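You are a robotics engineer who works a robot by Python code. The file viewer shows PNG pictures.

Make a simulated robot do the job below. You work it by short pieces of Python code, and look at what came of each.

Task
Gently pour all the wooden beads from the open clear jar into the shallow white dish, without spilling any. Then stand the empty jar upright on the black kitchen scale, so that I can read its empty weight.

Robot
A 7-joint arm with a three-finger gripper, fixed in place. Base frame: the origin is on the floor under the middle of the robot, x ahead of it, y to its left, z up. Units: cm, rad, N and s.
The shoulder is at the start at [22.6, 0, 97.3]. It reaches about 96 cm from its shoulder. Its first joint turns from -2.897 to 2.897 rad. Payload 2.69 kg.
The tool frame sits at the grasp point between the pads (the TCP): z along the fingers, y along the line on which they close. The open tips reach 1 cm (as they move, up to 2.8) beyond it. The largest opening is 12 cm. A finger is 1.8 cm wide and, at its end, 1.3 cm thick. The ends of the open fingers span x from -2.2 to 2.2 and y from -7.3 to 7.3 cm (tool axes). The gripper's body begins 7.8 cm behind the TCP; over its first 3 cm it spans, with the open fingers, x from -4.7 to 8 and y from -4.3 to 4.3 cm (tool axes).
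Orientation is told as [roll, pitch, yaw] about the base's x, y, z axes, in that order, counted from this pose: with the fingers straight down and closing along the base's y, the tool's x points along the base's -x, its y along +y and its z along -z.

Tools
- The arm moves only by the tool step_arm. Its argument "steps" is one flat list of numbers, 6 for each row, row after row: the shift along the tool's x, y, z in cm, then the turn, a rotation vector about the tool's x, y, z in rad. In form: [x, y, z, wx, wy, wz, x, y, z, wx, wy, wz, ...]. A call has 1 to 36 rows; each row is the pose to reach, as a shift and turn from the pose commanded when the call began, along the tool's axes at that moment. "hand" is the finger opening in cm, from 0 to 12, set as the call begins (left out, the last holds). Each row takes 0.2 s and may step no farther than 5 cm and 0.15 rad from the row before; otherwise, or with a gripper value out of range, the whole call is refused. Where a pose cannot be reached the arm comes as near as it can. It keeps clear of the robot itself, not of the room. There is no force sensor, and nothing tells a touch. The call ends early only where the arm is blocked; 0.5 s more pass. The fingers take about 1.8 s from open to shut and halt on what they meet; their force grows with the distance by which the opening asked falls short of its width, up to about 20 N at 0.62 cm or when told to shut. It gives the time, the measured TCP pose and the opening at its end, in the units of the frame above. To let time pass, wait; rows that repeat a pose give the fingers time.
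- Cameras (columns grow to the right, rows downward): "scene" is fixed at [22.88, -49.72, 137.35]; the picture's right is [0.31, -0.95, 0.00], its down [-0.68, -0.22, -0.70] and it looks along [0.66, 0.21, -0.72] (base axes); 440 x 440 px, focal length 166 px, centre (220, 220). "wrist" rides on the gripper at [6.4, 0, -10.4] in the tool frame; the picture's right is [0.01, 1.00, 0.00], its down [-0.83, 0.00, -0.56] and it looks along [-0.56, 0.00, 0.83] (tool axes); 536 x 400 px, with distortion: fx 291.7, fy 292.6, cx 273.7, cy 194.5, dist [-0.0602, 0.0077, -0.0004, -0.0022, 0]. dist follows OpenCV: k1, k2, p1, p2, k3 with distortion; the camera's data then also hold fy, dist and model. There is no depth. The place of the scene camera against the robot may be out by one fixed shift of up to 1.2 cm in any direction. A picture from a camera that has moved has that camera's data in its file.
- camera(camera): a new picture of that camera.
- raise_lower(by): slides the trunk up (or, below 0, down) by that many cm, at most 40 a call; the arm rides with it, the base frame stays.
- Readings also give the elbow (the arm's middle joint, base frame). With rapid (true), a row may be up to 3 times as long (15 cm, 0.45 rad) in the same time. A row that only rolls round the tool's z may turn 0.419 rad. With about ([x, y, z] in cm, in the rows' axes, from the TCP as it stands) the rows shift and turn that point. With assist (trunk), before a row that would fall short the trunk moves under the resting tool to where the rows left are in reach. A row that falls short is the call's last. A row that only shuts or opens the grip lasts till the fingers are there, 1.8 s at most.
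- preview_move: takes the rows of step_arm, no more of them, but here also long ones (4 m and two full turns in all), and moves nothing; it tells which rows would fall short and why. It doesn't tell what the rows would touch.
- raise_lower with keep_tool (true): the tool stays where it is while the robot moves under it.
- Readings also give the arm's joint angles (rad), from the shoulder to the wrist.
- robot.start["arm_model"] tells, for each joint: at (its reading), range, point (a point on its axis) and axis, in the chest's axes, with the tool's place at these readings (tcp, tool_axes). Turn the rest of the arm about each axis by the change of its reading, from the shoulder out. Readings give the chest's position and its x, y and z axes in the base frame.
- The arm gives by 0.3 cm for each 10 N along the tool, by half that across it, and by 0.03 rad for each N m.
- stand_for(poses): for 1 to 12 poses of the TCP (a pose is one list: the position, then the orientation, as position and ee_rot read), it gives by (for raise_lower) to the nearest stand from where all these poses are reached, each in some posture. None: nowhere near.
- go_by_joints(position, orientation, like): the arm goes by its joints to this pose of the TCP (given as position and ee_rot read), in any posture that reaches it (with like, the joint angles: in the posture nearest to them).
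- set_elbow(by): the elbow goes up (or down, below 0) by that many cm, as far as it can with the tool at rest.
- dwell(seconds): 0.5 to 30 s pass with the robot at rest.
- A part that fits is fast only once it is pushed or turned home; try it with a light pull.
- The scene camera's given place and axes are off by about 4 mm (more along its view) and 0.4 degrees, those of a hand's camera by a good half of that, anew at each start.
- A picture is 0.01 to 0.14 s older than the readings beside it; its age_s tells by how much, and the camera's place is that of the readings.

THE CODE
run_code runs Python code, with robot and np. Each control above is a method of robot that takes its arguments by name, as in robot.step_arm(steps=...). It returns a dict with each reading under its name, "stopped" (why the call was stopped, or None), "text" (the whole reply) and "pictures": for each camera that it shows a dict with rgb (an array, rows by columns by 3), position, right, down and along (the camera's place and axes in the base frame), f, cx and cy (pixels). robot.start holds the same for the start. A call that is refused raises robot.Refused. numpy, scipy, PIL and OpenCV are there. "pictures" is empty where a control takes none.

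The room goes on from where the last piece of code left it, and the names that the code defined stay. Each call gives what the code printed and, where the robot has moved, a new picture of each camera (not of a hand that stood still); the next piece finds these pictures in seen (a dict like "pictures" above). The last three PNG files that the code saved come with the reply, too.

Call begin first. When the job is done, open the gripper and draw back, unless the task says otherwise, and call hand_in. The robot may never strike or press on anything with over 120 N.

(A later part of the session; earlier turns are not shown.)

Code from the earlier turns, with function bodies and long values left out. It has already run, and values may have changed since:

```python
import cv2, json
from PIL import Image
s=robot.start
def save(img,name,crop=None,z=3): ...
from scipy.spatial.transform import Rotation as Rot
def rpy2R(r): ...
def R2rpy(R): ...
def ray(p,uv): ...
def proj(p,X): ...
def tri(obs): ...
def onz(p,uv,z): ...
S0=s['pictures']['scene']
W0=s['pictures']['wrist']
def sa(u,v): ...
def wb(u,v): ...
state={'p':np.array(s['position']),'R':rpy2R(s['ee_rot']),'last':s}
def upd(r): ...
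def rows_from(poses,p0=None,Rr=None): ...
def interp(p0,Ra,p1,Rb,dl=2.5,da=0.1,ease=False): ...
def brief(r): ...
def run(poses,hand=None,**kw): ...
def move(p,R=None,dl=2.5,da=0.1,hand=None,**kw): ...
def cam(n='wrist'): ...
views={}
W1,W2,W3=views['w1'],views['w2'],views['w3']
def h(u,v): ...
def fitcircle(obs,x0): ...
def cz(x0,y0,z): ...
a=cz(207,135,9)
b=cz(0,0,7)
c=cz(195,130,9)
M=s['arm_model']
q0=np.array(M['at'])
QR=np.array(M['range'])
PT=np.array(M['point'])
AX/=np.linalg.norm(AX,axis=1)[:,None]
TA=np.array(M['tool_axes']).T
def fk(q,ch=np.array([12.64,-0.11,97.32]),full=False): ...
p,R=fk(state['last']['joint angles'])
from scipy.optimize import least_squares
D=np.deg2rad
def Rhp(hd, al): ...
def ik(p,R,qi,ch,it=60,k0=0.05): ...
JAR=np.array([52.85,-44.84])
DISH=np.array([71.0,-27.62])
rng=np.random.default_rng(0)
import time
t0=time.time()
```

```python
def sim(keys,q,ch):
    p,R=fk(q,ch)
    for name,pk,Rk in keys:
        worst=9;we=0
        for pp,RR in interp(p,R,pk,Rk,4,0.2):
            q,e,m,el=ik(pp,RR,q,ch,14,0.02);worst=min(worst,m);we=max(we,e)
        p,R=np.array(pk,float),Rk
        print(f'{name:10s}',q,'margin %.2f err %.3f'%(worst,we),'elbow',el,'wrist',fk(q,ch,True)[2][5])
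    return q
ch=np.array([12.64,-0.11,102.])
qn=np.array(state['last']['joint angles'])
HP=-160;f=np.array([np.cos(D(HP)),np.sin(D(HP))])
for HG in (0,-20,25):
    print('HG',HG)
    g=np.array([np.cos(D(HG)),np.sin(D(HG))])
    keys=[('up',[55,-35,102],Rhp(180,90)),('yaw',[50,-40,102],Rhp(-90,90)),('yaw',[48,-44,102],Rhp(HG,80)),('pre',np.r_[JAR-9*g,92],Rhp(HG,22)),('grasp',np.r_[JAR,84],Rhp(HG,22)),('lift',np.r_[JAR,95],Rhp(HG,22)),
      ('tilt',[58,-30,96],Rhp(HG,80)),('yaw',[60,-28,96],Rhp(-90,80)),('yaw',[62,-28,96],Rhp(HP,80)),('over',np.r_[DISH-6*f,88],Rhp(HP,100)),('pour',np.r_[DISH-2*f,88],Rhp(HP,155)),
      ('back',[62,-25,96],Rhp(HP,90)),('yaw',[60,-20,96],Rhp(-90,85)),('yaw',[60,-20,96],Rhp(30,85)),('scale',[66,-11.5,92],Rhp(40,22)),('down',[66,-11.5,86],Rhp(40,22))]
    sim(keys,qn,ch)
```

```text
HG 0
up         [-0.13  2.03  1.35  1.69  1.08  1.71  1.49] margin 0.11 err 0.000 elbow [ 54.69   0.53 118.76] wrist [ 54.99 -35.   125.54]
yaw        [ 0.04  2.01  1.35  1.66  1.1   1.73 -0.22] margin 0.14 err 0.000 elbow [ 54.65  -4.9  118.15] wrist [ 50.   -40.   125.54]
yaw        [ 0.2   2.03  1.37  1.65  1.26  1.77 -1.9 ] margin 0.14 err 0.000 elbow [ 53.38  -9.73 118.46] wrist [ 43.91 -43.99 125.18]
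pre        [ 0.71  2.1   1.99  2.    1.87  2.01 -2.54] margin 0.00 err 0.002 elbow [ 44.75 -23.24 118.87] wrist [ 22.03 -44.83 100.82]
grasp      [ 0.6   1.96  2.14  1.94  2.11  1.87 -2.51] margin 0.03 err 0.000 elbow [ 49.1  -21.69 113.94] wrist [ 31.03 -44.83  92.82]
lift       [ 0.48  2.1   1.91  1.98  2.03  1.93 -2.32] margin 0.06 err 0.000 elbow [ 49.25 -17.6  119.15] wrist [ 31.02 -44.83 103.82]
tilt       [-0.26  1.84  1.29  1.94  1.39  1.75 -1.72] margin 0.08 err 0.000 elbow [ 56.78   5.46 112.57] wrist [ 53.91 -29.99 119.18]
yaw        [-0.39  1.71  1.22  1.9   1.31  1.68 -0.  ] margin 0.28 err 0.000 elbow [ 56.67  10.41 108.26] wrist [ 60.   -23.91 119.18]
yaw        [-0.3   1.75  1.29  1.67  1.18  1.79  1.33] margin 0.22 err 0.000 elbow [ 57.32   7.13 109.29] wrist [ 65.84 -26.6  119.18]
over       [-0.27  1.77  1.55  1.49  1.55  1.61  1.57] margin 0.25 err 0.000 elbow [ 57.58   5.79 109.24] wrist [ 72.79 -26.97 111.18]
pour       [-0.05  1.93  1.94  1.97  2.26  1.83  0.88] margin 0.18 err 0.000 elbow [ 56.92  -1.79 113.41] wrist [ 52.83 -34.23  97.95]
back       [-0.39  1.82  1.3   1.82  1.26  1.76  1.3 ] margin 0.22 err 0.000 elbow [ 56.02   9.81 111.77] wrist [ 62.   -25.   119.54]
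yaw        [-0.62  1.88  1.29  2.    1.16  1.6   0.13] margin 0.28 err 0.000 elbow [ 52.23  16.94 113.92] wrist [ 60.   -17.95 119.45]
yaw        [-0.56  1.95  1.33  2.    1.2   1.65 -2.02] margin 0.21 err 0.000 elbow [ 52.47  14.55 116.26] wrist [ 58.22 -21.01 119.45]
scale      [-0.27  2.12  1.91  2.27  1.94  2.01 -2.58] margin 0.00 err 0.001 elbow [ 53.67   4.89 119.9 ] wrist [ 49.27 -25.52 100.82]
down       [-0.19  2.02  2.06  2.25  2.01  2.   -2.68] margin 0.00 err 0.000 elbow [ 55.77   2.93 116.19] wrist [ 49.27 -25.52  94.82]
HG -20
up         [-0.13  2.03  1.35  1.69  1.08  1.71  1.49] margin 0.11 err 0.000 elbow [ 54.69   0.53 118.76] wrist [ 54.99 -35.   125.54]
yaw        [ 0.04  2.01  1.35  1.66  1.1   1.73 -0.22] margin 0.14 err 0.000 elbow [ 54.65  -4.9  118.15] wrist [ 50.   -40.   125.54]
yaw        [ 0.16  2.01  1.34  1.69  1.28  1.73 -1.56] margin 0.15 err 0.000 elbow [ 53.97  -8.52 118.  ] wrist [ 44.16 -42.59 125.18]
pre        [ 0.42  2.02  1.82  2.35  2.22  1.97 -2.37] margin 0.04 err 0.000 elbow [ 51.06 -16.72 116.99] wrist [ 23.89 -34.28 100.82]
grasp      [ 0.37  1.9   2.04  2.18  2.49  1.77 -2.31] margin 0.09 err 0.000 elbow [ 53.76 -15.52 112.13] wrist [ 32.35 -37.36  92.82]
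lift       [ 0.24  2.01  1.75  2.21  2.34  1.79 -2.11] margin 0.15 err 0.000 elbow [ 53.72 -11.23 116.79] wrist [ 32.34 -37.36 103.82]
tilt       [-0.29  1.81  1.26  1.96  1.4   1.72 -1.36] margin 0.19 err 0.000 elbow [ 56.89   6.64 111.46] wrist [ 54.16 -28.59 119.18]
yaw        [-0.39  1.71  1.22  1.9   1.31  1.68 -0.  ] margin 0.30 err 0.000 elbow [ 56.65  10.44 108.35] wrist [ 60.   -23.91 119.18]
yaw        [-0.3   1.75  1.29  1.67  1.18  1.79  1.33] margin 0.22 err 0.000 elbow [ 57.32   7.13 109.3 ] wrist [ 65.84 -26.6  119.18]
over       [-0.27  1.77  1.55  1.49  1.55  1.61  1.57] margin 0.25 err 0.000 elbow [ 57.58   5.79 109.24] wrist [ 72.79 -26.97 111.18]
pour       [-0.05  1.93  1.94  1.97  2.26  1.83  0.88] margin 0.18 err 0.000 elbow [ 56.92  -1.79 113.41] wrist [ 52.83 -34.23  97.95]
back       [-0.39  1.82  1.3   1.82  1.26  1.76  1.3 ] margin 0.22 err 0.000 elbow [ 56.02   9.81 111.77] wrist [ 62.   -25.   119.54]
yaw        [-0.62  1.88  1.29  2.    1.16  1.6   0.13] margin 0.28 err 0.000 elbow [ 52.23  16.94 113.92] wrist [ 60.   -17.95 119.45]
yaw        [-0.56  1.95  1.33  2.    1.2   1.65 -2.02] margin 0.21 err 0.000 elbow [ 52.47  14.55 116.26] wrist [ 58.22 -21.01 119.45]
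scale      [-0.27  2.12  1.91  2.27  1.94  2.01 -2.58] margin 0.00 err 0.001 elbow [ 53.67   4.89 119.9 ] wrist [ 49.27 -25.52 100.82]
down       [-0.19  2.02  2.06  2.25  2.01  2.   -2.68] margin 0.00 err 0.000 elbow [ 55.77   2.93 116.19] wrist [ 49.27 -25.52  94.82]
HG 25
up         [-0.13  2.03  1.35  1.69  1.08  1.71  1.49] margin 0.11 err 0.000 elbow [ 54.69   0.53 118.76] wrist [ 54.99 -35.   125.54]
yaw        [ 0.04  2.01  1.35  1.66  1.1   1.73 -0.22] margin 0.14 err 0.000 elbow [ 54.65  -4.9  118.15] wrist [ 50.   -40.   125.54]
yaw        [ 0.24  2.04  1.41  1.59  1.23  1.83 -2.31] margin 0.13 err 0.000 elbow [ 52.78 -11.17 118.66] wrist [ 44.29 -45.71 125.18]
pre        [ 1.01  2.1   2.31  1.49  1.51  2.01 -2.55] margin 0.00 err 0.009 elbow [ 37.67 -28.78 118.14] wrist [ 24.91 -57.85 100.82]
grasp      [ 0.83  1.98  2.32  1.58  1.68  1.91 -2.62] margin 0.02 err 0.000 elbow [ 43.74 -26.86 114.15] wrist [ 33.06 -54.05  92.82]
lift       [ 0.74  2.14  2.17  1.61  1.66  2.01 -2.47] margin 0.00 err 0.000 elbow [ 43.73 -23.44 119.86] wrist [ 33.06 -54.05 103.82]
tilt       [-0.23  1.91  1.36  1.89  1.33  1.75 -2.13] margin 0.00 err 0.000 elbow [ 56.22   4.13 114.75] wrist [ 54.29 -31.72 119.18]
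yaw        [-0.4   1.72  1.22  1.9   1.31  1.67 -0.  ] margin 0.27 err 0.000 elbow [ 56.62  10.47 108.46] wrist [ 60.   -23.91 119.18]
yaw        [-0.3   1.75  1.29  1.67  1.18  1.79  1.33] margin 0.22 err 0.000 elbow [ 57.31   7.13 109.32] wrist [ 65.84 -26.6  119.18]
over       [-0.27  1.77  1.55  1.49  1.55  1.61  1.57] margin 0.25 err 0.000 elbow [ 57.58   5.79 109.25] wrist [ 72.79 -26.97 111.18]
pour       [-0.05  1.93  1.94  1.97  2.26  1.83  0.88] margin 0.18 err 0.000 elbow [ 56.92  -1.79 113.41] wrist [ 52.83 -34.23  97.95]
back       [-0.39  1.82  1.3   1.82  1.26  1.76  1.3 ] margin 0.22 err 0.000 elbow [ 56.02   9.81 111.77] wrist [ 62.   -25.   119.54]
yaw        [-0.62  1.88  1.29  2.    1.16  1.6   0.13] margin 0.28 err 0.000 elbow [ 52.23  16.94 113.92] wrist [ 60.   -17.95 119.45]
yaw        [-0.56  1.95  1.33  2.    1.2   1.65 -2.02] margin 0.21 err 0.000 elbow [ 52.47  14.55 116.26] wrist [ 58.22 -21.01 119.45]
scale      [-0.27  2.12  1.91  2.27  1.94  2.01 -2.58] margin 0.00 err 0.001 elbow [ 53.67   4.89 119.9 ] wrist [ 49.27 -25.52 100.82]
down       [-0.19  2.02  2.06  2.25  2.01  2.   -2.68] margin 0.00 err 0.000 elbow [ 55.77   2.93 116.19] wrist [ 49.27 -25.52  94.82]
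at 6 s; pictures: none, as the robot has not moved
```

```python
def path(HG,HP,HS,al=22):
    f=np.array([np.cos(D(HP)),np.sin(D(HP))]);g=np.array([np.cos(D(HG)),np.sin(D(HG))])
    return [('pre',np.r_[JAR-9*g,88],Rhp(HG,al)),('grasp',np.r_[JAR,84],Rhp(HG,al)),('lift',np.r_[JAR,95],Rhp(HG,al)),
      ('tilt',[60,-30,96],Rhp(HG,75)),('yaw',[60,-28,96],Rhp(-90,75)),('yaw',[66,-26,96],Rhp(HP,80)),('over',np.r_[DISH-6*f,88],Rhp(HP,100)),('pour',np.r_[DISH-2*f,88],Rhp(HP,160)),
      ('back',[62,-25,96],Rhp(HP,90)),('yaw',[60,-20,96],Rhp(-90,85)),('yaw',[62,-16,96],Rhp(HS,70)),('scale',[66,-11.5,92],Rhp(HS,al)),('down',[66,-11.5,86],Rhp(HS,al))]
ch=np.array([12.64,-0.11,100.])
keys=path(-10,-160,20)
sols=[]
for k in range(40):
    qi=rng.uniform(QR[:,0],QR[:,1])*0.8
    q,e,m,el=ik(keys[0][1],keys[0][2],qi,ch,60)
    if e<0.005 and m>0.2 and not any(np.abs(q-x[1]).max()<0.6 for x in sols): sols.append((m,q,el))
sols.sort(key=lambda x:-x[0])
for m,q,el in sols: print(round(m,2),q,el)
for m,q,el in sols[:4]:
    print('---');sim(keys,q,ch)
```

```text
0.38 [ 2.39  0.62 -0.96  2.18 -1.69  1.38 -0.47] [  8.18 -17.59  71.83]
0.36 [-0.61 -0.79  1.97  2.18 -1.59  1.19 -0.46] [  2.73 -17.87  75.58]
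0.32 [-0.61 -0.78  1.97  2.18  1.55 -1.19  2.69] [  2.82 -17.88  75.51]
0.3 [ 1.85  0.42 -0.31  2.18 -1.86  1.7  -0.53] [ 18.86 -17.35  68.43]
0.3 [ 1.83  0.41 -0.29  2.18  1.28 -1.71  2.61] [ 19.11 -17.36  68.41]
0.23 [ 2.63  1.79 -1.78  2.18 -0.3   0.3  -1.32] [ -6.5  -20.38 106.97]
0.2 [ 2.66  1.59 -1.67  2.18  2.28 -0.42  2.31] [ -7.68 -19.83 100.18]
---
pre        [ 2.38  0.61 -0.95  2.18 -1.69  1.39 -0.47] margin 0.38 err 0.000 elbow [  8.4  -17.58  71.71] wrist [ 22.49 -39.48  96.81]
grasp      [ 2.2   0.58 -1.01  2.08 -1.87  1.24 -0.47] margin 0.41 err 0.000 elbow [ 12.51 -19.2   70.99] wrist [ 31.35 -41.05  92.81]
lift       [ 2.08  0.84 -0.85  2.1  -1.78  1.28 -0.23] margin 0.46 err 0.000 elbow [ 11.21 -26.19  77.7 ] wrist [ 31.35 -41.05 103.81]
tilt       [ 1.66  1.59 -1.08  1.94 -1.48  1.79  0.47] margin 0.22 err 0.000 elbow [ 22.49 -36.19 102.53] wrist [ 54.   -28.94 118.74]
yaw        [ 1.57  1.93 -1.31  1.92 -1.39  1.78  1.95] margin 0.23 err 0.000 elbow [ 26.12 -33.46 113.57] wrist [ 60.   -21.92 118.74]
yaw        [ 1.31  2.06 -1.57  1.54 -1.1   1.76  3.  ] margin 0.00 err 0.024 elbow [ 34.14 -29.97 116.86] wrist [ 69.84 -24.62 119.18]
over       [ 1.25  1.89 -1.64  1.48 -1.22  1.37  3.  ] margin 0.00 err 0.016 elbow [ 36.9  -31.42 111.17] wrist [ 72.79 -26.98 111.18]
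pour       [ 1.86  1.34 -1.52  1.98 -1.31  0.54  2.65] margin 0.00 err 0.009 elbow [ 16.16 -34.76  91.91] wrist [ 52.09 -34.51  96.04]
back       [ 1.57  2.15 -1.5   1.79 -0.99  1.51  3.  ] margin 0.00 err 0.016 elbow [ 26.2  -30.17 119.79] wrist [ 62.   -25.01 119.54]
yaw        [ 1.51  1.91 -1.26  1.97 -1.21  1.76  2.1 ] margin 0.08 err 0.000 elbow [ 27.98 -33.46 112.93] wrist [ 60.01 -17.96 119.45]
yaw        [ 1.57  1.65 -1.09  2.13 -1.33  1.59  0.27] margin 0.26 err 0.000 elbow [ 25.63 -35.87 104.49] wrist [ 54.43 -18.75 118.12]
scale      [ 1.86  1.04 -1.34  2.49 -1.93  0.95  0.17] margin 0.07 err 0.000 elbow [ 16.87 -31.15  82.36] wrist [ 45.49 -18.96 100.82]
down       [ 1.98  0.93 -1.54  2.48 -2.03  0.89  0.04] margin 0.07 err 0.000 elbow [ 14.5  -28.04  78.51] wrist [ 45.49 -18.96  94.82]
---
pre        [-0.61 -0.78  1.98  2.18 -1.59  1.19 -0.46] margin 0.37 err 0.000 elbow [  2.85 -17.87  75.48] wrist [ 22.49 -39.48  96.81]
grasp      [-0.81 -0.75  1.92  2.08 -1.78  1.06 -0.42] margin 0.38 err 0.000 elbow [  7.5  -20.89  74.56] wrist [ 31.35 -41.05  92.81]
lift       [-0.96 -0.95  2.14  2.1  -1.71  1.15 -0.2 ] margin 0.20 err 0.000 elbow [  7.62 -26.69  80.6 ] wrist [ 31.35 -41.05 103.81]
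tilt       [-1.68 -1.15  2.33  1.95 -1.72  2.01  0.47] margin 0.00 err 0.290 elbow [ 28.99 -33.48  87.57] wrist [ 54.21 -31.34 113.41]
yaw        [-1.8  -1.15  2.19  1.92 -1.67  2.01  2.07] margin 0.00 err 0.677 elbow [ 33.16 -32.27  87.23] wrist [ 60.9  -25.7  109.49]
yaw        [-1.98 -1.15  2.19  1.64 -1.62  2.01  3.  ] margin 0.00 err 0.779 elbow [ 38.8  -29.84  87.23] wrist [ 69.61 -26.82 105.96]
over       [-2.13 -1.15  2.33  1.48 -2.05  2.01  2.97] margin 0.00 err 0.581 elbow [ 42.76 -27.48  87.58] wrist [ 73.1  -27.48 107.3 ]
pour       [-1.63 -0.65  2.33  1.98 -1.82  1.28  2.66] margin 0.00 err 0.000 elbow [ 26.53 -23.69  72.85] wrist [ 52.09 -34.51  96.04]
back       [-1.84 -1.15  2.26  1.85 -1.58  2.01  3.  ] margin 0.00 err 0.557 elbow [ 34.15 -32.    87.4 ] wrist [ 61.6 -27.9 110.6]
yaw        [-1.88 -1.15  2.24  1.96 -1.46  2.01  2.3 ] margin 0.00 err 0.606 elbow [ 35.65 -31.4   87.35] wrist [ 61.38 -22.31 111.08]
yaw        [-1.86 -1.15  2.37  2.13 -1.59  2.01  0.33] margin 0.00 err 0.576 elbow [ 34.69 -31.9   87.66] wrist [ 54.88 -20.36 115.37]
scale      [-1.52 -0.61  2.13  2.49 -2.01  1.38 -0.02] margin 0.00 err 0.006 elbow [ 24.52 -22.34  71.53] wrist [ 45.49 -18.96 100.82]
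down       [-1.33 -0.4   1.92  2.48 -2.09  1.37 -0.23] margin 0.07 err 0.000 elbow [ 22.2  -15.64  67.34] wrist [ 45.49 -18.96  94.81]
---
pre        [-0.61 -0.78  1.98  2.18  1.55 -1.2   2.69] margin 0.32 err 0.000 elbow [  2.97 -17.87  75.38] wrist [ 22.5  -39.48  96.83]
grasp      [-0.82 -0.74  1.93  2.08  1.35 -1.08  2.72] margin 0.28 err 0.000 elbow [  7.95 -20.74  74.18] wrist [ 31.36 -41.04  92.83]
lift       [-0.98 -0.93  2.17  2.1   1.42 -1.17  2.93] margin 0.07 err 0.000 elbow [  8.29 -26.61  79.99] wrist [ 31.36 -41.04 103.83]
tilt       [-1.79 -1.15  2.45  1.99  1.24 -2.01  3.  ] margin 0.00 err 0.633 elbow [ 32.14 -32.83  87.85] wrist [ 53.46 -28.46 116.73]
yaw        [-2.86 -1.07  2.57  1.85 -1.35 -2.01  3.  ] margin 0.00 err 1.826 elbow [54.88 -7.36 85.28] wrist [ 68.5    8.91 114.59]
yaw        [-2.66 -1.15  2.57  0.49 -0.26 -2.01  3.  ] margin 0.00 err 2.734 elbow [ 53.84 -13.99  88.06] wrist [ 88.48 -23.81  85.04]
over       [-2.86 -1.15  2.35  0.03  2.29 -2.01 -2.27] margin 0.00 err 3.473 elbow [55.91 -7.06 87.64] wrist [ 86.54 -17.51  71.49]
pour       [-2.86 -1.15  2.48  0.03  2.43 -2.01 -3.  ] margin 0.00 err 2.686 elbow [55.94 -7.39 87.89] wrist [ 86.55 -17.64  71.58]
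back       [-2.86 -1.15  2.32  0.03  2.27 -2.01 -3.  ] margin 0.00 err 3.033 elbow [55.9  -6.97 87.57] wrist [ 86.54 -17.49  71.46]
yaw        [-2.86 -1.15  1.85  0.03  1.79 -2.01 -3.  ] margin 0.00 err 2.918 elbow [55.58 -6.04 86.28] wrist [ 86.42 -17.15  71.01]
yaw        [-2.86 -1.15  1.74  0.03  1.63 -1.94 -3.  ] margin 0.00 err 2.030 elbow [55.45 -5.9  85.92] wrist [ 86.38 -17.1   70.88]
scale      [-2.86 -1.15  1.84  0.03  1.69 -1.94 -3.  ] margin 0.00 err 2.391 elbow [55.55 -6.   86.2 ] wrist [ 86.42 -17.14  70.99]
down       [-2.86 -1.15  1.86  0.03  1.7  -1.94 -3.  ] margin 0.00 err 2.342 elbow [55.57 -6.03 86.26] wrist [ 86.43 -17.15  71.01]
---
pre        [ 1.86  0.42 -0.32  2.18 -1.85  1.7  -0.53] margin 0.31 err 0.000 elbow [ 18.68 -17.36  68.45] wrist [ 22.49 -39.48  96.81]
grasp      [ 1.75  0.39 -0.44  2.08 -2.02  1.51 -0.57] margin 0.37 err 0.000 elbow [ 21.22 -16.81  67.95] wrist [ 31.35 -41.04  92.81]
lift       [ 1.73  0.66 -0.43  2.1  -1.94  1.56 -0.31] margin 0.44 err 0.000 elbow [ 20.2  -24.66  73.55] wrist [ 31.35 -41.05 103.81]
tilt       [ 1.57  1.45 -0.96  1.94 -1.6   1.96  0.47] margin 0.05 err 0.000 elbow [ 25.48 -36.09  97.66] wrist [ 54.   -28.94 118.74]
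yaw        [ 1.56  1.9  -1.3   1.92 -1.41  1.81  1.96] margin 0.11 err 0.000 elbow [ 26.37 -33.78 112.68] wrist [ 60.   -21.92 118.74]
yaw        [ 1.31  2.06 -1.57  1.54 -1.1   1.76  3.  ] margin 0.00 err 0.025 elbow [ 34.15 -29.99 116.83] wrist [ 69.84 -24.62 119.18]
over       [ 1.25  1.89 -1.64  1.48 -1.22  1.37  3.  ] margin 0.00 err 0.017 elbow [ 36.9  -31.42 111.17] wrist [ 72.79 -26.98 111.18]
pour       [ 1.86  1.34 -1.52  1.98 -1.31  0.54  2.65] margin 0.00 err 0.009 elbow [ 16.16 -34.76  91.91] wrist [ 52.09 -34.51  96.04]
back       [ 1.57  2.15 -1.5   1.79 -0.99  1.51  3.  ] margin 0.00 err 0.016 elbow [ 26.2  -30.17 119.79] wrist [ 62.   -25.01 119.54]
yaw        [ 1.51  1.91 -1.26  1.97 -1.21  1.76  2.1 ] margin 0.08 err 0.000 elbow [ 27.98 -33.46 112.93] wrist [ 60.01 -17.96 119.45]
yaw        [ 1.57  1.65 -1.09  2.13 -1.33  1.59  0.27] margin 0.26 err 0.000 elbow [ 25.63 -35.87 104.49] wrist [ 54.43 -18.75 118.12]
scale      [ 1.86  1.04 -1.34  2.49 -1.93  0.95  0.17] margin 0.07 err 0.000 elbow [ 16.87 -31.15  82.36] wrist [ 45.49 -18.96 100.82]
down       [ 1.98  0.93 -1.54  2.48 -2.03  0.89  0.04] margin 0.07 err 0.000 elbow [ 14.5  -28.04  78.51] wrist [ 45.49 -18.96  94.82]
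at 6 s; pictures: none, as the robot has not moved
```

```python
r=upd(robot.raise_lower(by=4));brief(r)
def chain(keys,dl=2.5,da=0.12):
    p,R=state['p'],state['R'];out=[]
    for pk,Rk in keys:
        out+=interp(p,R,pk,Rk,dl,da);p,R=np.array(pk,float),Rk
    return out
def preview(poses):
    r=robot.preview_move(steps=rows_from(poses));print(r['text'])
HG=-25;AL=28
g=np.array([np.cos(D(HG)),np.sin(D(HG))])
keys=[([55,-33,102],Rhp(180,90)),([52,-36,102],Rhp(-90,90)),([48,-40,101],Rhp(HG,75)),(np.r_[JAR-8*g,94],Rhp(HG,AL))]
preview(chain(keys,5,0.25))
```

```text
t 6.8 pos [64.15, -27.1, 103.07] rot [-0.003, 0.498, -0.001] open 12.0 q [-0.169, 1.92, 1.431, 1.203, 0.798, 2.011, 1.88] elbow [56.65, 2.46, 114.22] trunk [-59.0, 2.3]  
every row is in reach
at 7 s; pictures: scene, wrist
```

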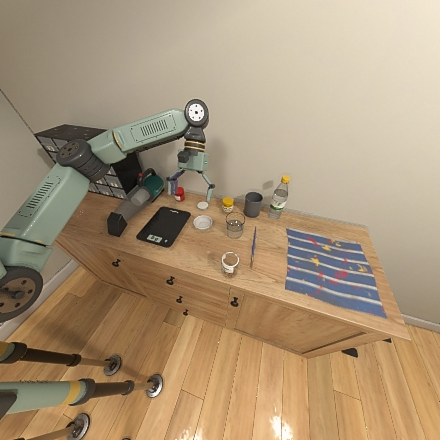

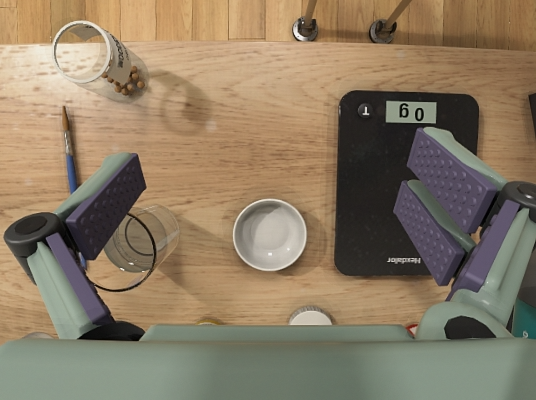

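```python
views['w4']=seen['wrist'];views['s_start']=seen['scene']
r=run(chain(keys[:2]))
views['w5']=cam()
r=run(chain(keys[2:]))
views['w6']=cam()
save(views['w5']['rgb'],'a.png',None,2)
save(views['w6']['rgb'],'b.png',None,2)
```

```text
t 11.0 pos [51.95, -35.97, 102.24] rot [-0.005, -0.001, 1.57] open 12.0 q [-0.08, 2.018, 1.299, 1.716, 1.087, 1.751, -0.171] elbow [54.56, -0.8, 117.7] trunk [-59.0, 2.3]  
t 14.8 pos [45.5, -41.36, 93.91] rot [0.0, 1.087, 2.703] open 12.0 q [0.243, 2.04, 1.642, 2.388, 2.18, 1.827, -2.183] elbow [52.94, -10.76, 116.88] trunk [-59.0, 2.3]
at 15 s; pictures: scene, wrist, a.png, b.png
```

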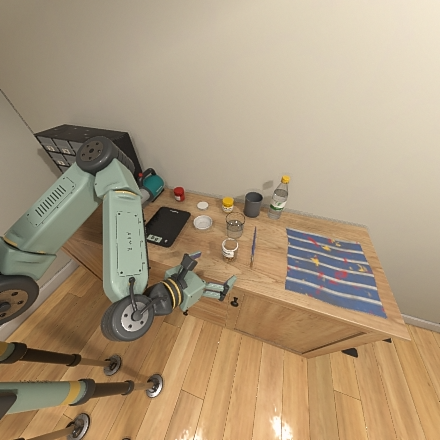

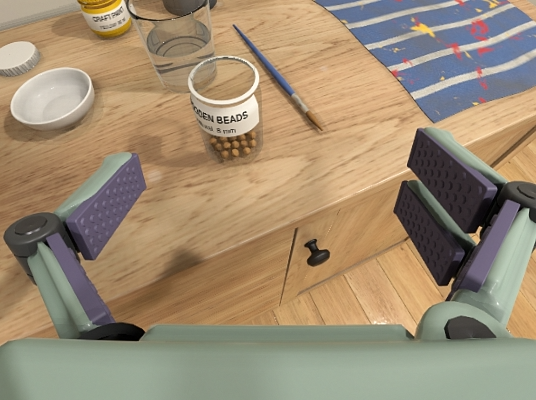

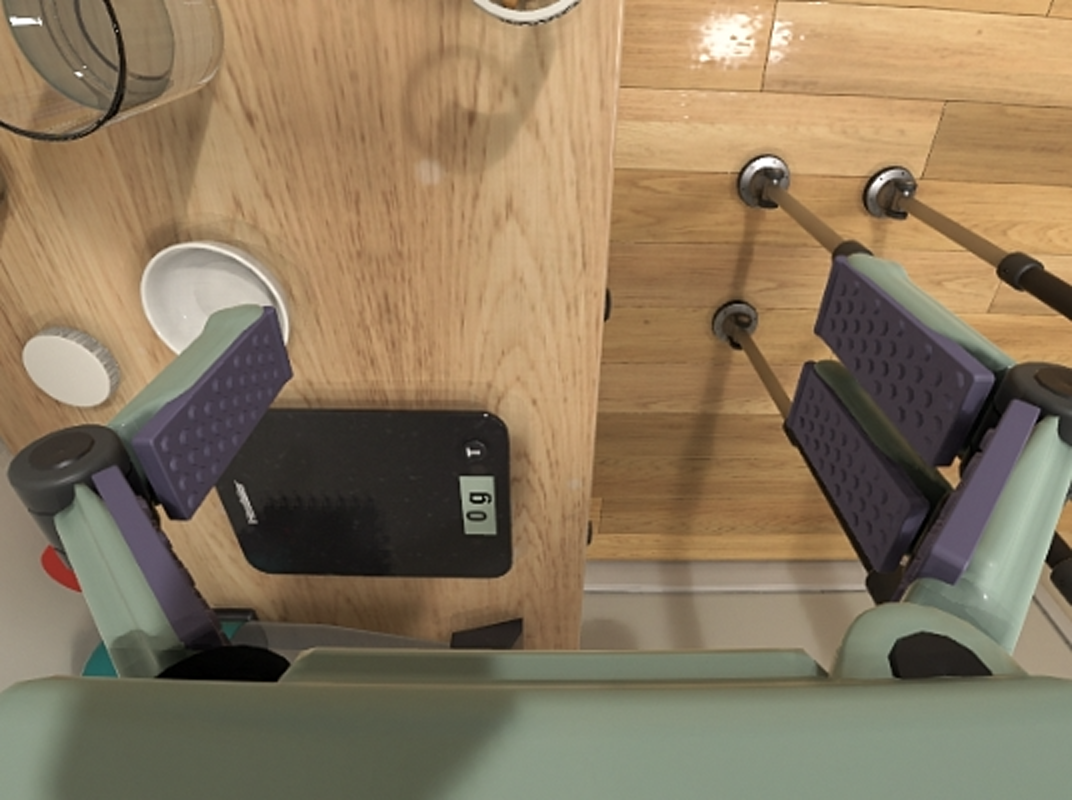

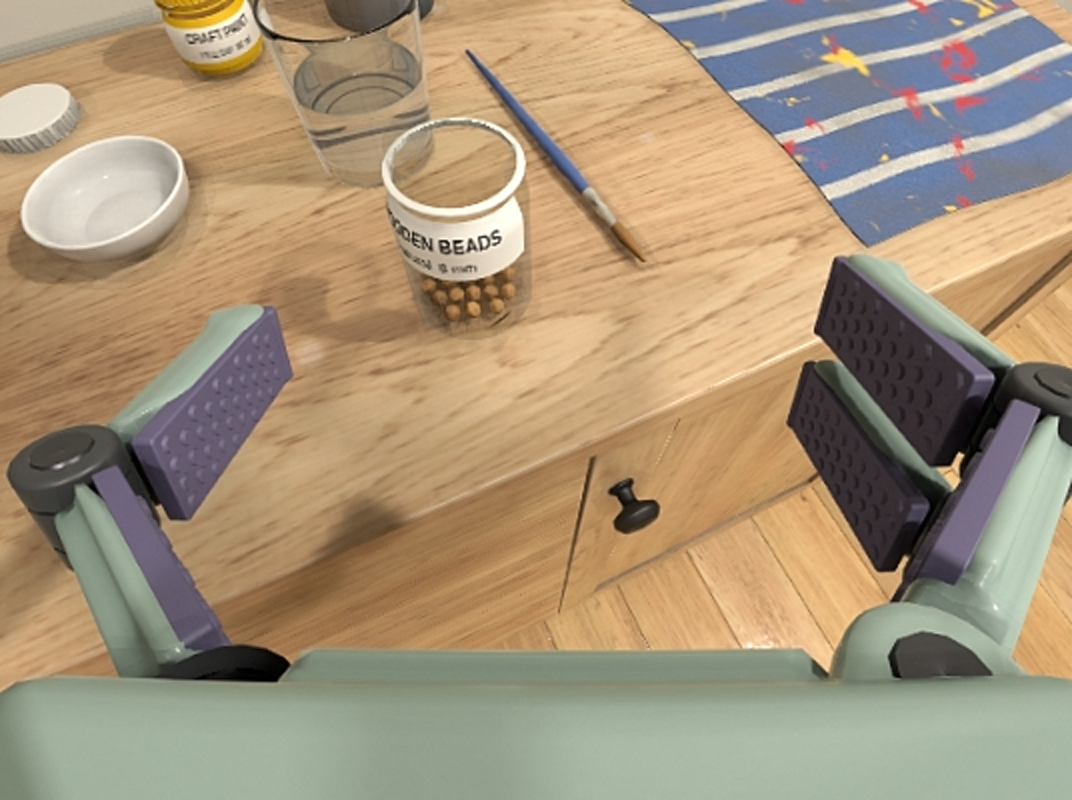

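```python
W4,W5,W6=views['w4'],views['w5'],views['w6']
def circ(c,z,r,n=60):
    t=np.linspace(0,2*np.pi,n);return np.stack([c[0]+r*np.cos(t),c[1]+r*np.sin(t),np.full(n,z)],1)
def overlay(p,curves,name,crop=None,z=2):
    img=p['rgb'];x0=y0=0
    if crop is not None: x0,y0,x1,y1=crop;img=img[y0:y1,x0:x1]
    img=cv2.resize(img,None,fx=z,fy=z,interpolation=cv2.INTER_CUBIC).copy()
    for c in curves:
        uv=(proj(p,c)-[x0,y0]+.5)*z-.5
        for u in uv: cv2.circle(img,(int(round(u[0])),int(round(u[1]))),1,(0,255,0),-1)
    if name: Image.fromarray(img).save(name)
    return img
cs=[circ(JAR,88.5,2.8),circ(DISH,82.7,4.25),circ([71.1,-42.1],89.2,4)]
overlay(W6,cs,'a.png');overlay(W5,cs,'b.png')
im=np.hstack([overlay(p,[],None,(180,180,290,290),5) for p in (views['s_start'],seen['scene'])]);Image.fromarray(im).save('c.png')
print(onz(W6,h(454,168),88.5))
```

```text
[ 58.16 -43.31  88.5 ]
at 15 s; pictures: a.png, b.png, c.png
```

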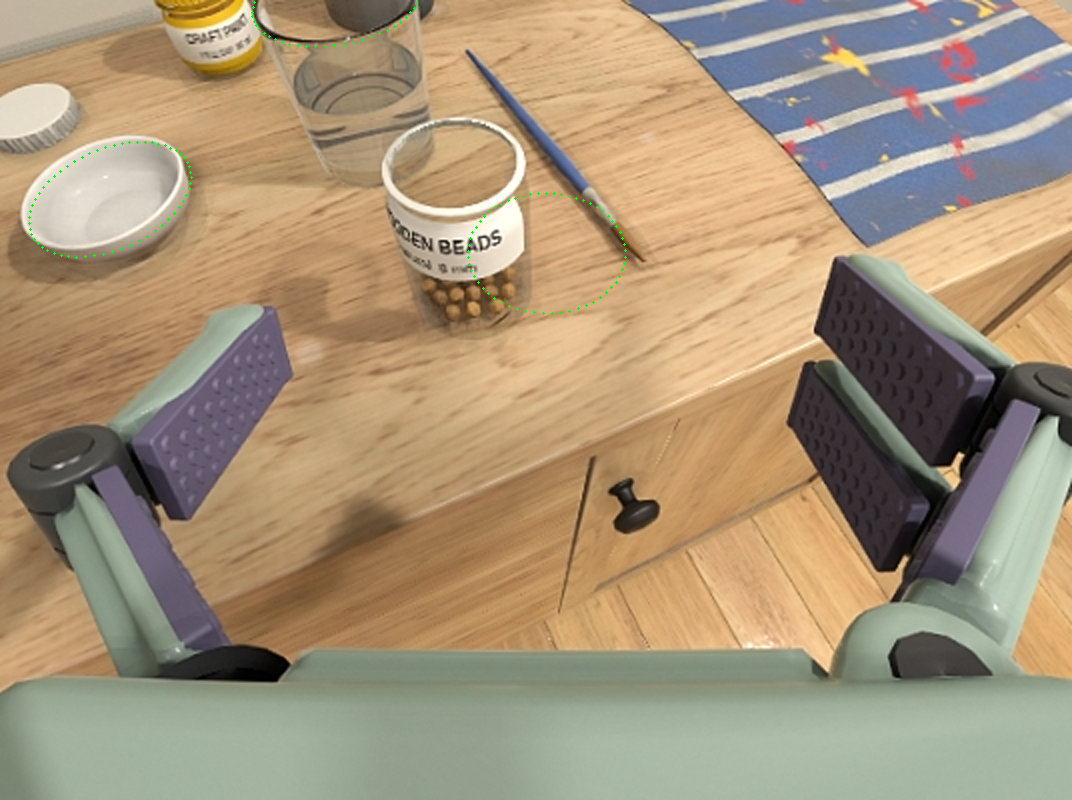

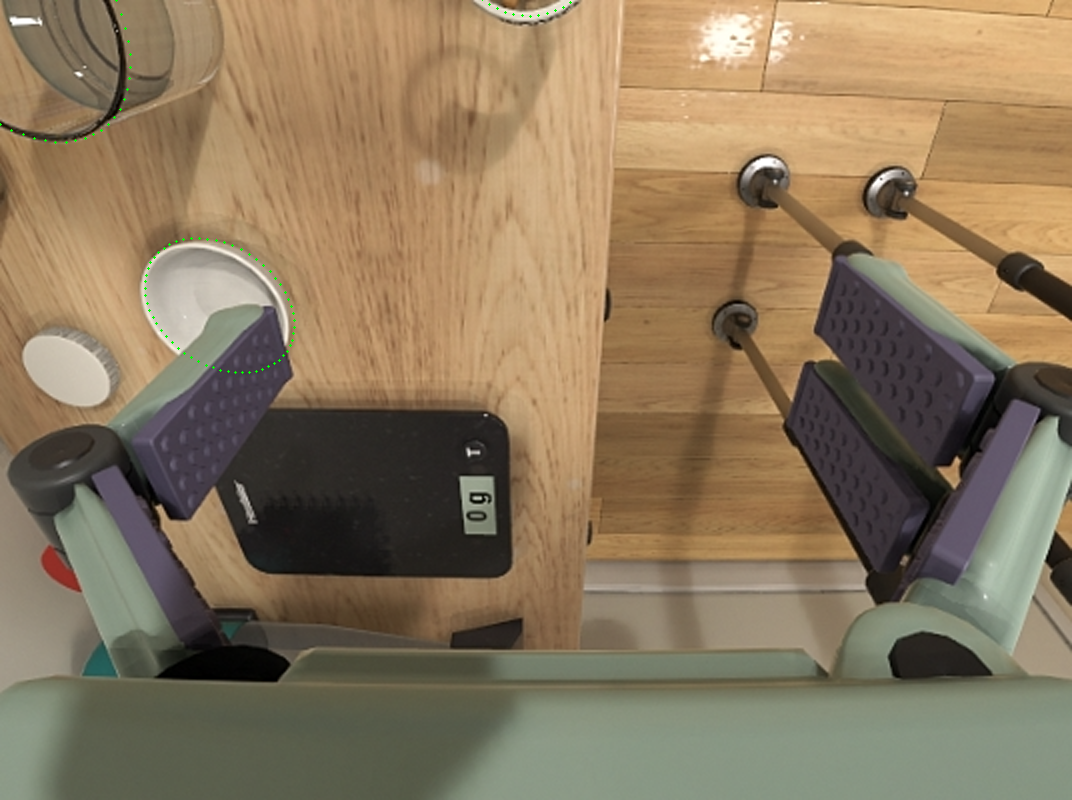

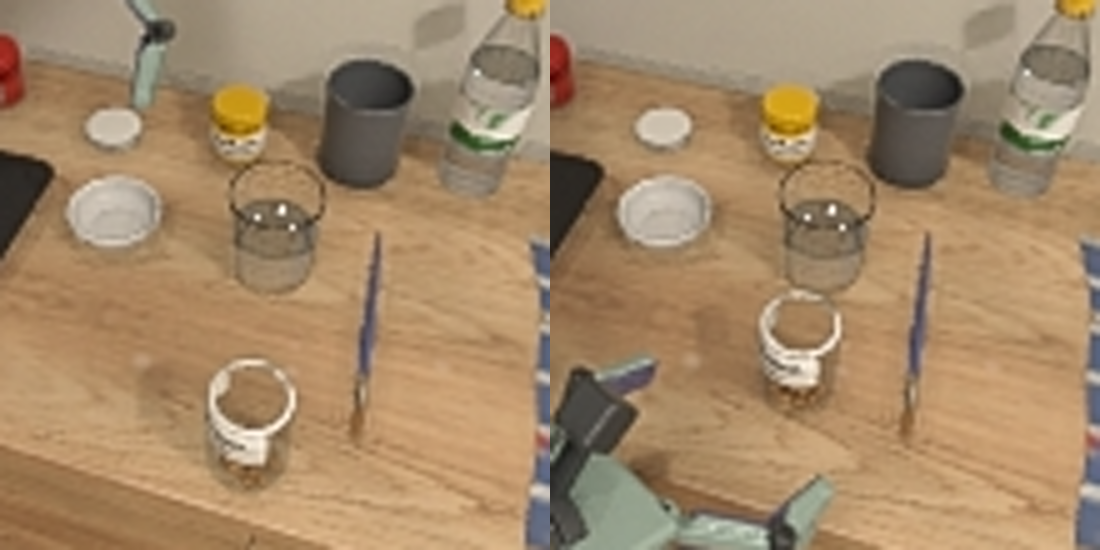

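```python
r=upd(robot.dwell(seconds=2))
views['w7']=cam()
print(np.abs(views['w7']['rgb'].astype(int)-W6['rgb']).mean())
JAR=np.array([58.16,-43.31])
r=move(np.r_[JAR-11*g,89],Rhp(HG,AL))
views['w8']=cam()
overlay(views['w7'],[circ(JAR,88.5,2.8)],'a.png',(160,30,300,180),6)
overlay(views['w8'],[circ(JAR,88.5,2.8)],'b.png',(180,0,370,200),5)
```

```text
13.416365049751244
t 18.4 pos [48.44, -38.82, 89.06] rot [0.0, 1.084, 2.71] open 12.0 q [0.175, 1.988, 1.777, 2.454, 2.323, 1.791, -2.239] elbow [54.88, -9.36, 114.93] trunk [-59.0, 2.3]
at 18 s; pictures: scene, wrist, a.png, b.png
```

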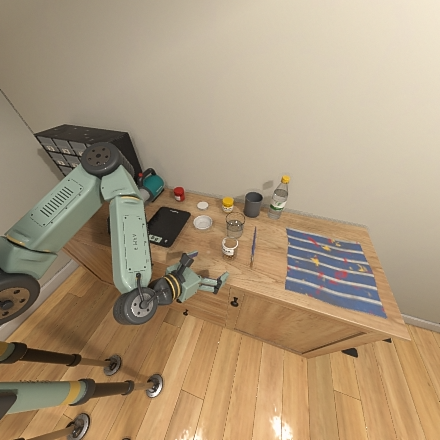

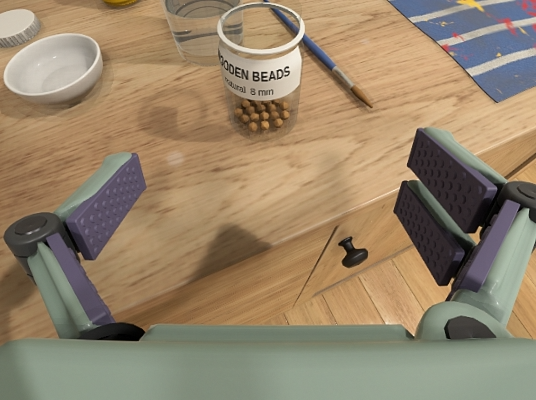

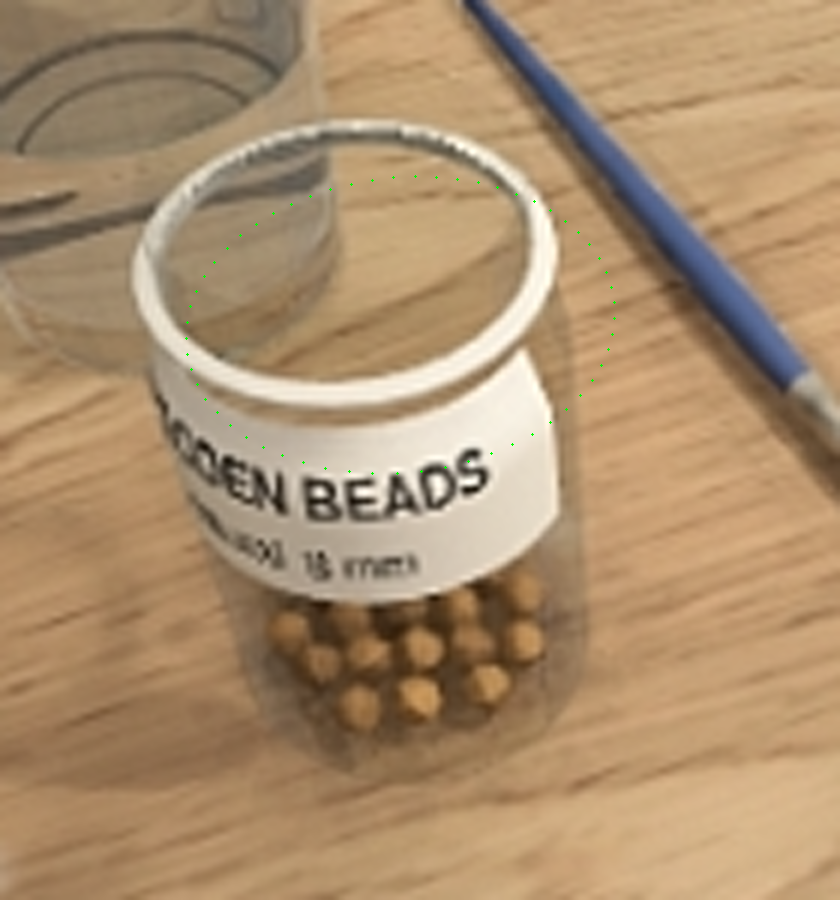

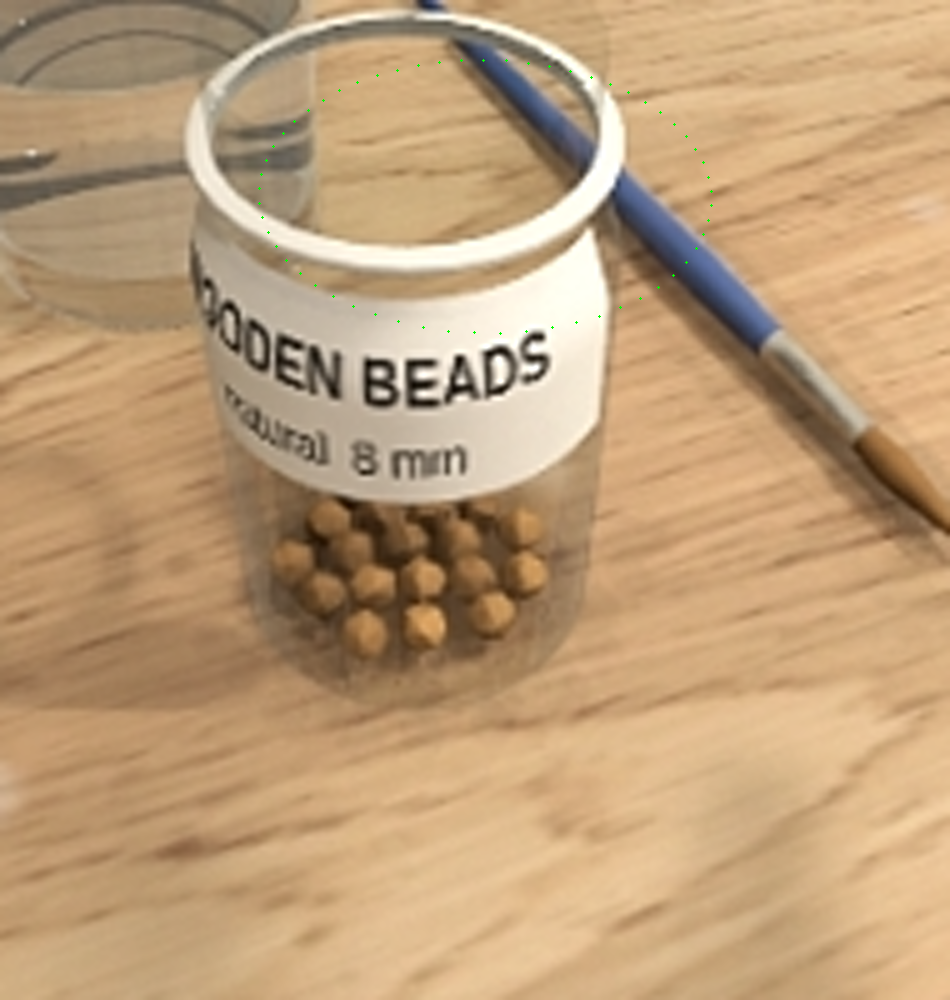

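```python
W7,W8=views['w7'],views['w8']
a=cz(160,30,6);b=cz(180,0,5)
p7=[a(132,272),a(557,255),a(350,119),a(340,407),a(200,167),a(500,166),a(190,362),a(500,345)]
p8=[b(186,145),b(626,140),b(405,11),b(405,273),b(260,47),b(555,50),b(250,230),b(560,230)]
print(fitcircle([(W7,p7),(W8,p8)],[59,-43,88.5,2.8]))
for W,pp in((W7,p7),(W8,p8)):
    P=np.array([onz(W,u,88.5) for u in pp]);r_=least_squares(lambda x:np.hypot(P[:,0]-x[0],P[:,1]-x[1])-x[2],[59,-43,2.8]);print(r_.x)
r=upd(robot.dwell(seconds=3))
W9=views['w9']=cam()
im=np.hstack([overlay(p,[],None,(200,0,330,150),4) for p in (W8,W9)]);Image.fromarray(im).save('a.png')
im=np.hstack([overlay(p,[],None,(0,0,536,400),1) for p in (W6,W7)]);Image.fromarray(im).save('b.png')
```

```text
(array([ 60.01, -43.08,  88.21,   2.88]), np.float64(0.12045580829634472))
[ 59.62 -43.03   2.82]
[ 59.62 -42.86   2.81]
at 21 s; pictures: scene, wrist, a.png, b.png
```

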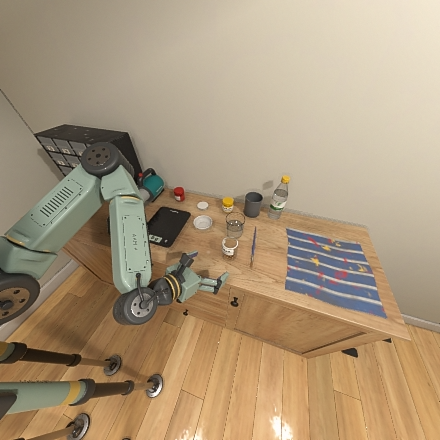

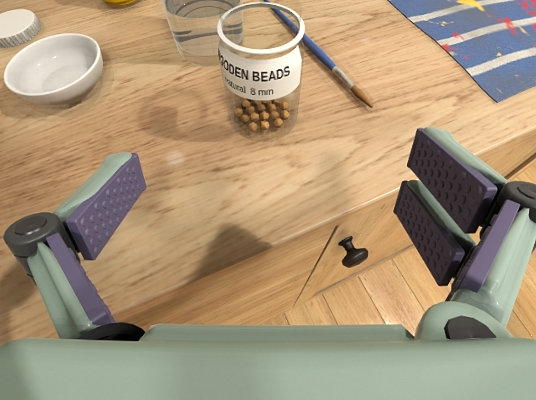

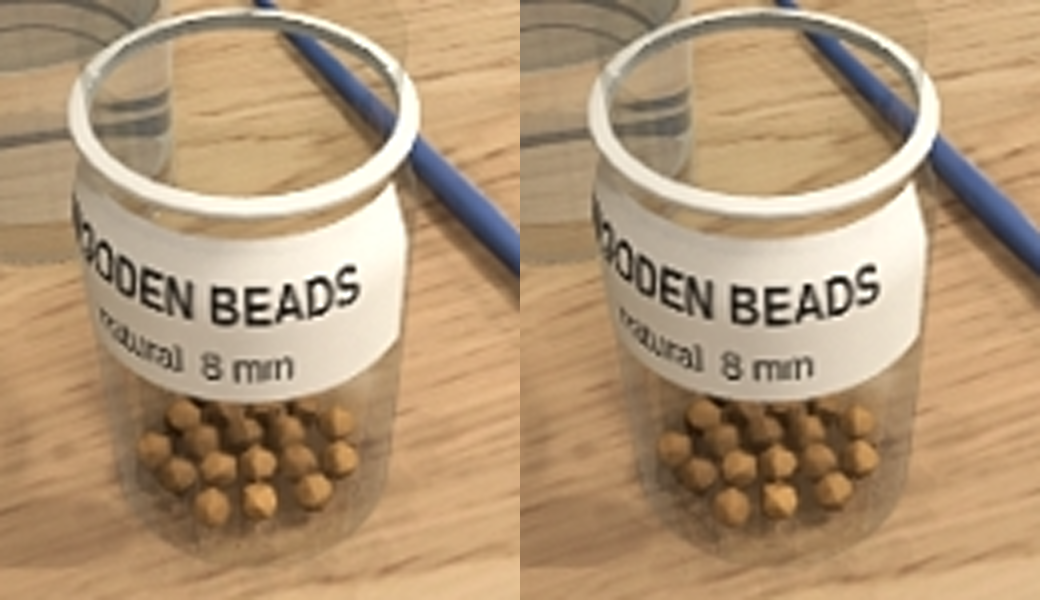

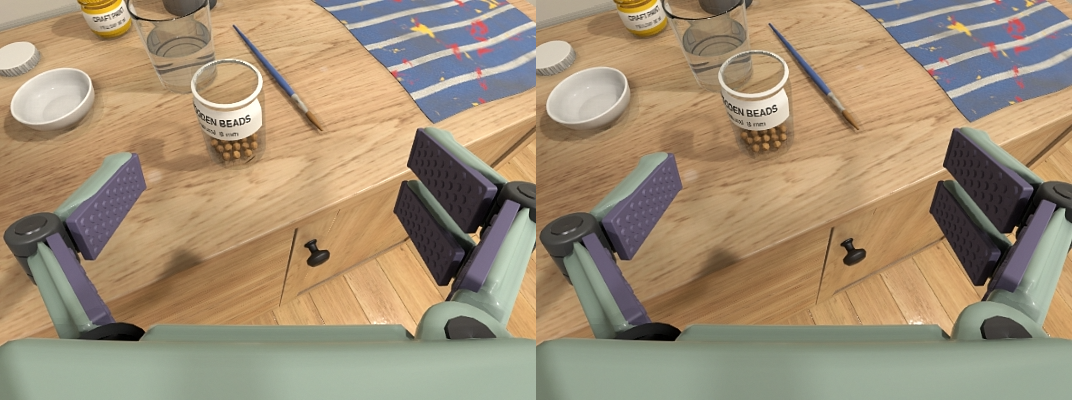

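```python
JAR=np.array([59.7,-43.0])
r=move(np.r_[JAR-7.5*g,88.0],Rhp(HG,AL),hand=10)
WA=views['wa']=cam()
overlay(WA,[circ(JAR,88.45,2.82),circ(JAR,80,3.0)],'a.png',(190,0,360,210),5)
overlay(WA,[],'b.png',(200,10,350,130),7)
```

```text
t 22.2 pos [52.74, -39.65, 88.0] rot [-0.007, 1.081, 2.7] open 10.01 q [0.091, 1.979, 1.822, 2.388, 2.414, 1.663, -2.159] elbow [55.35, -6.4, 114.76] trunk [-59.0, 2.3]
at 22 s; pictures: scene, wrist, a.png, b.png
```

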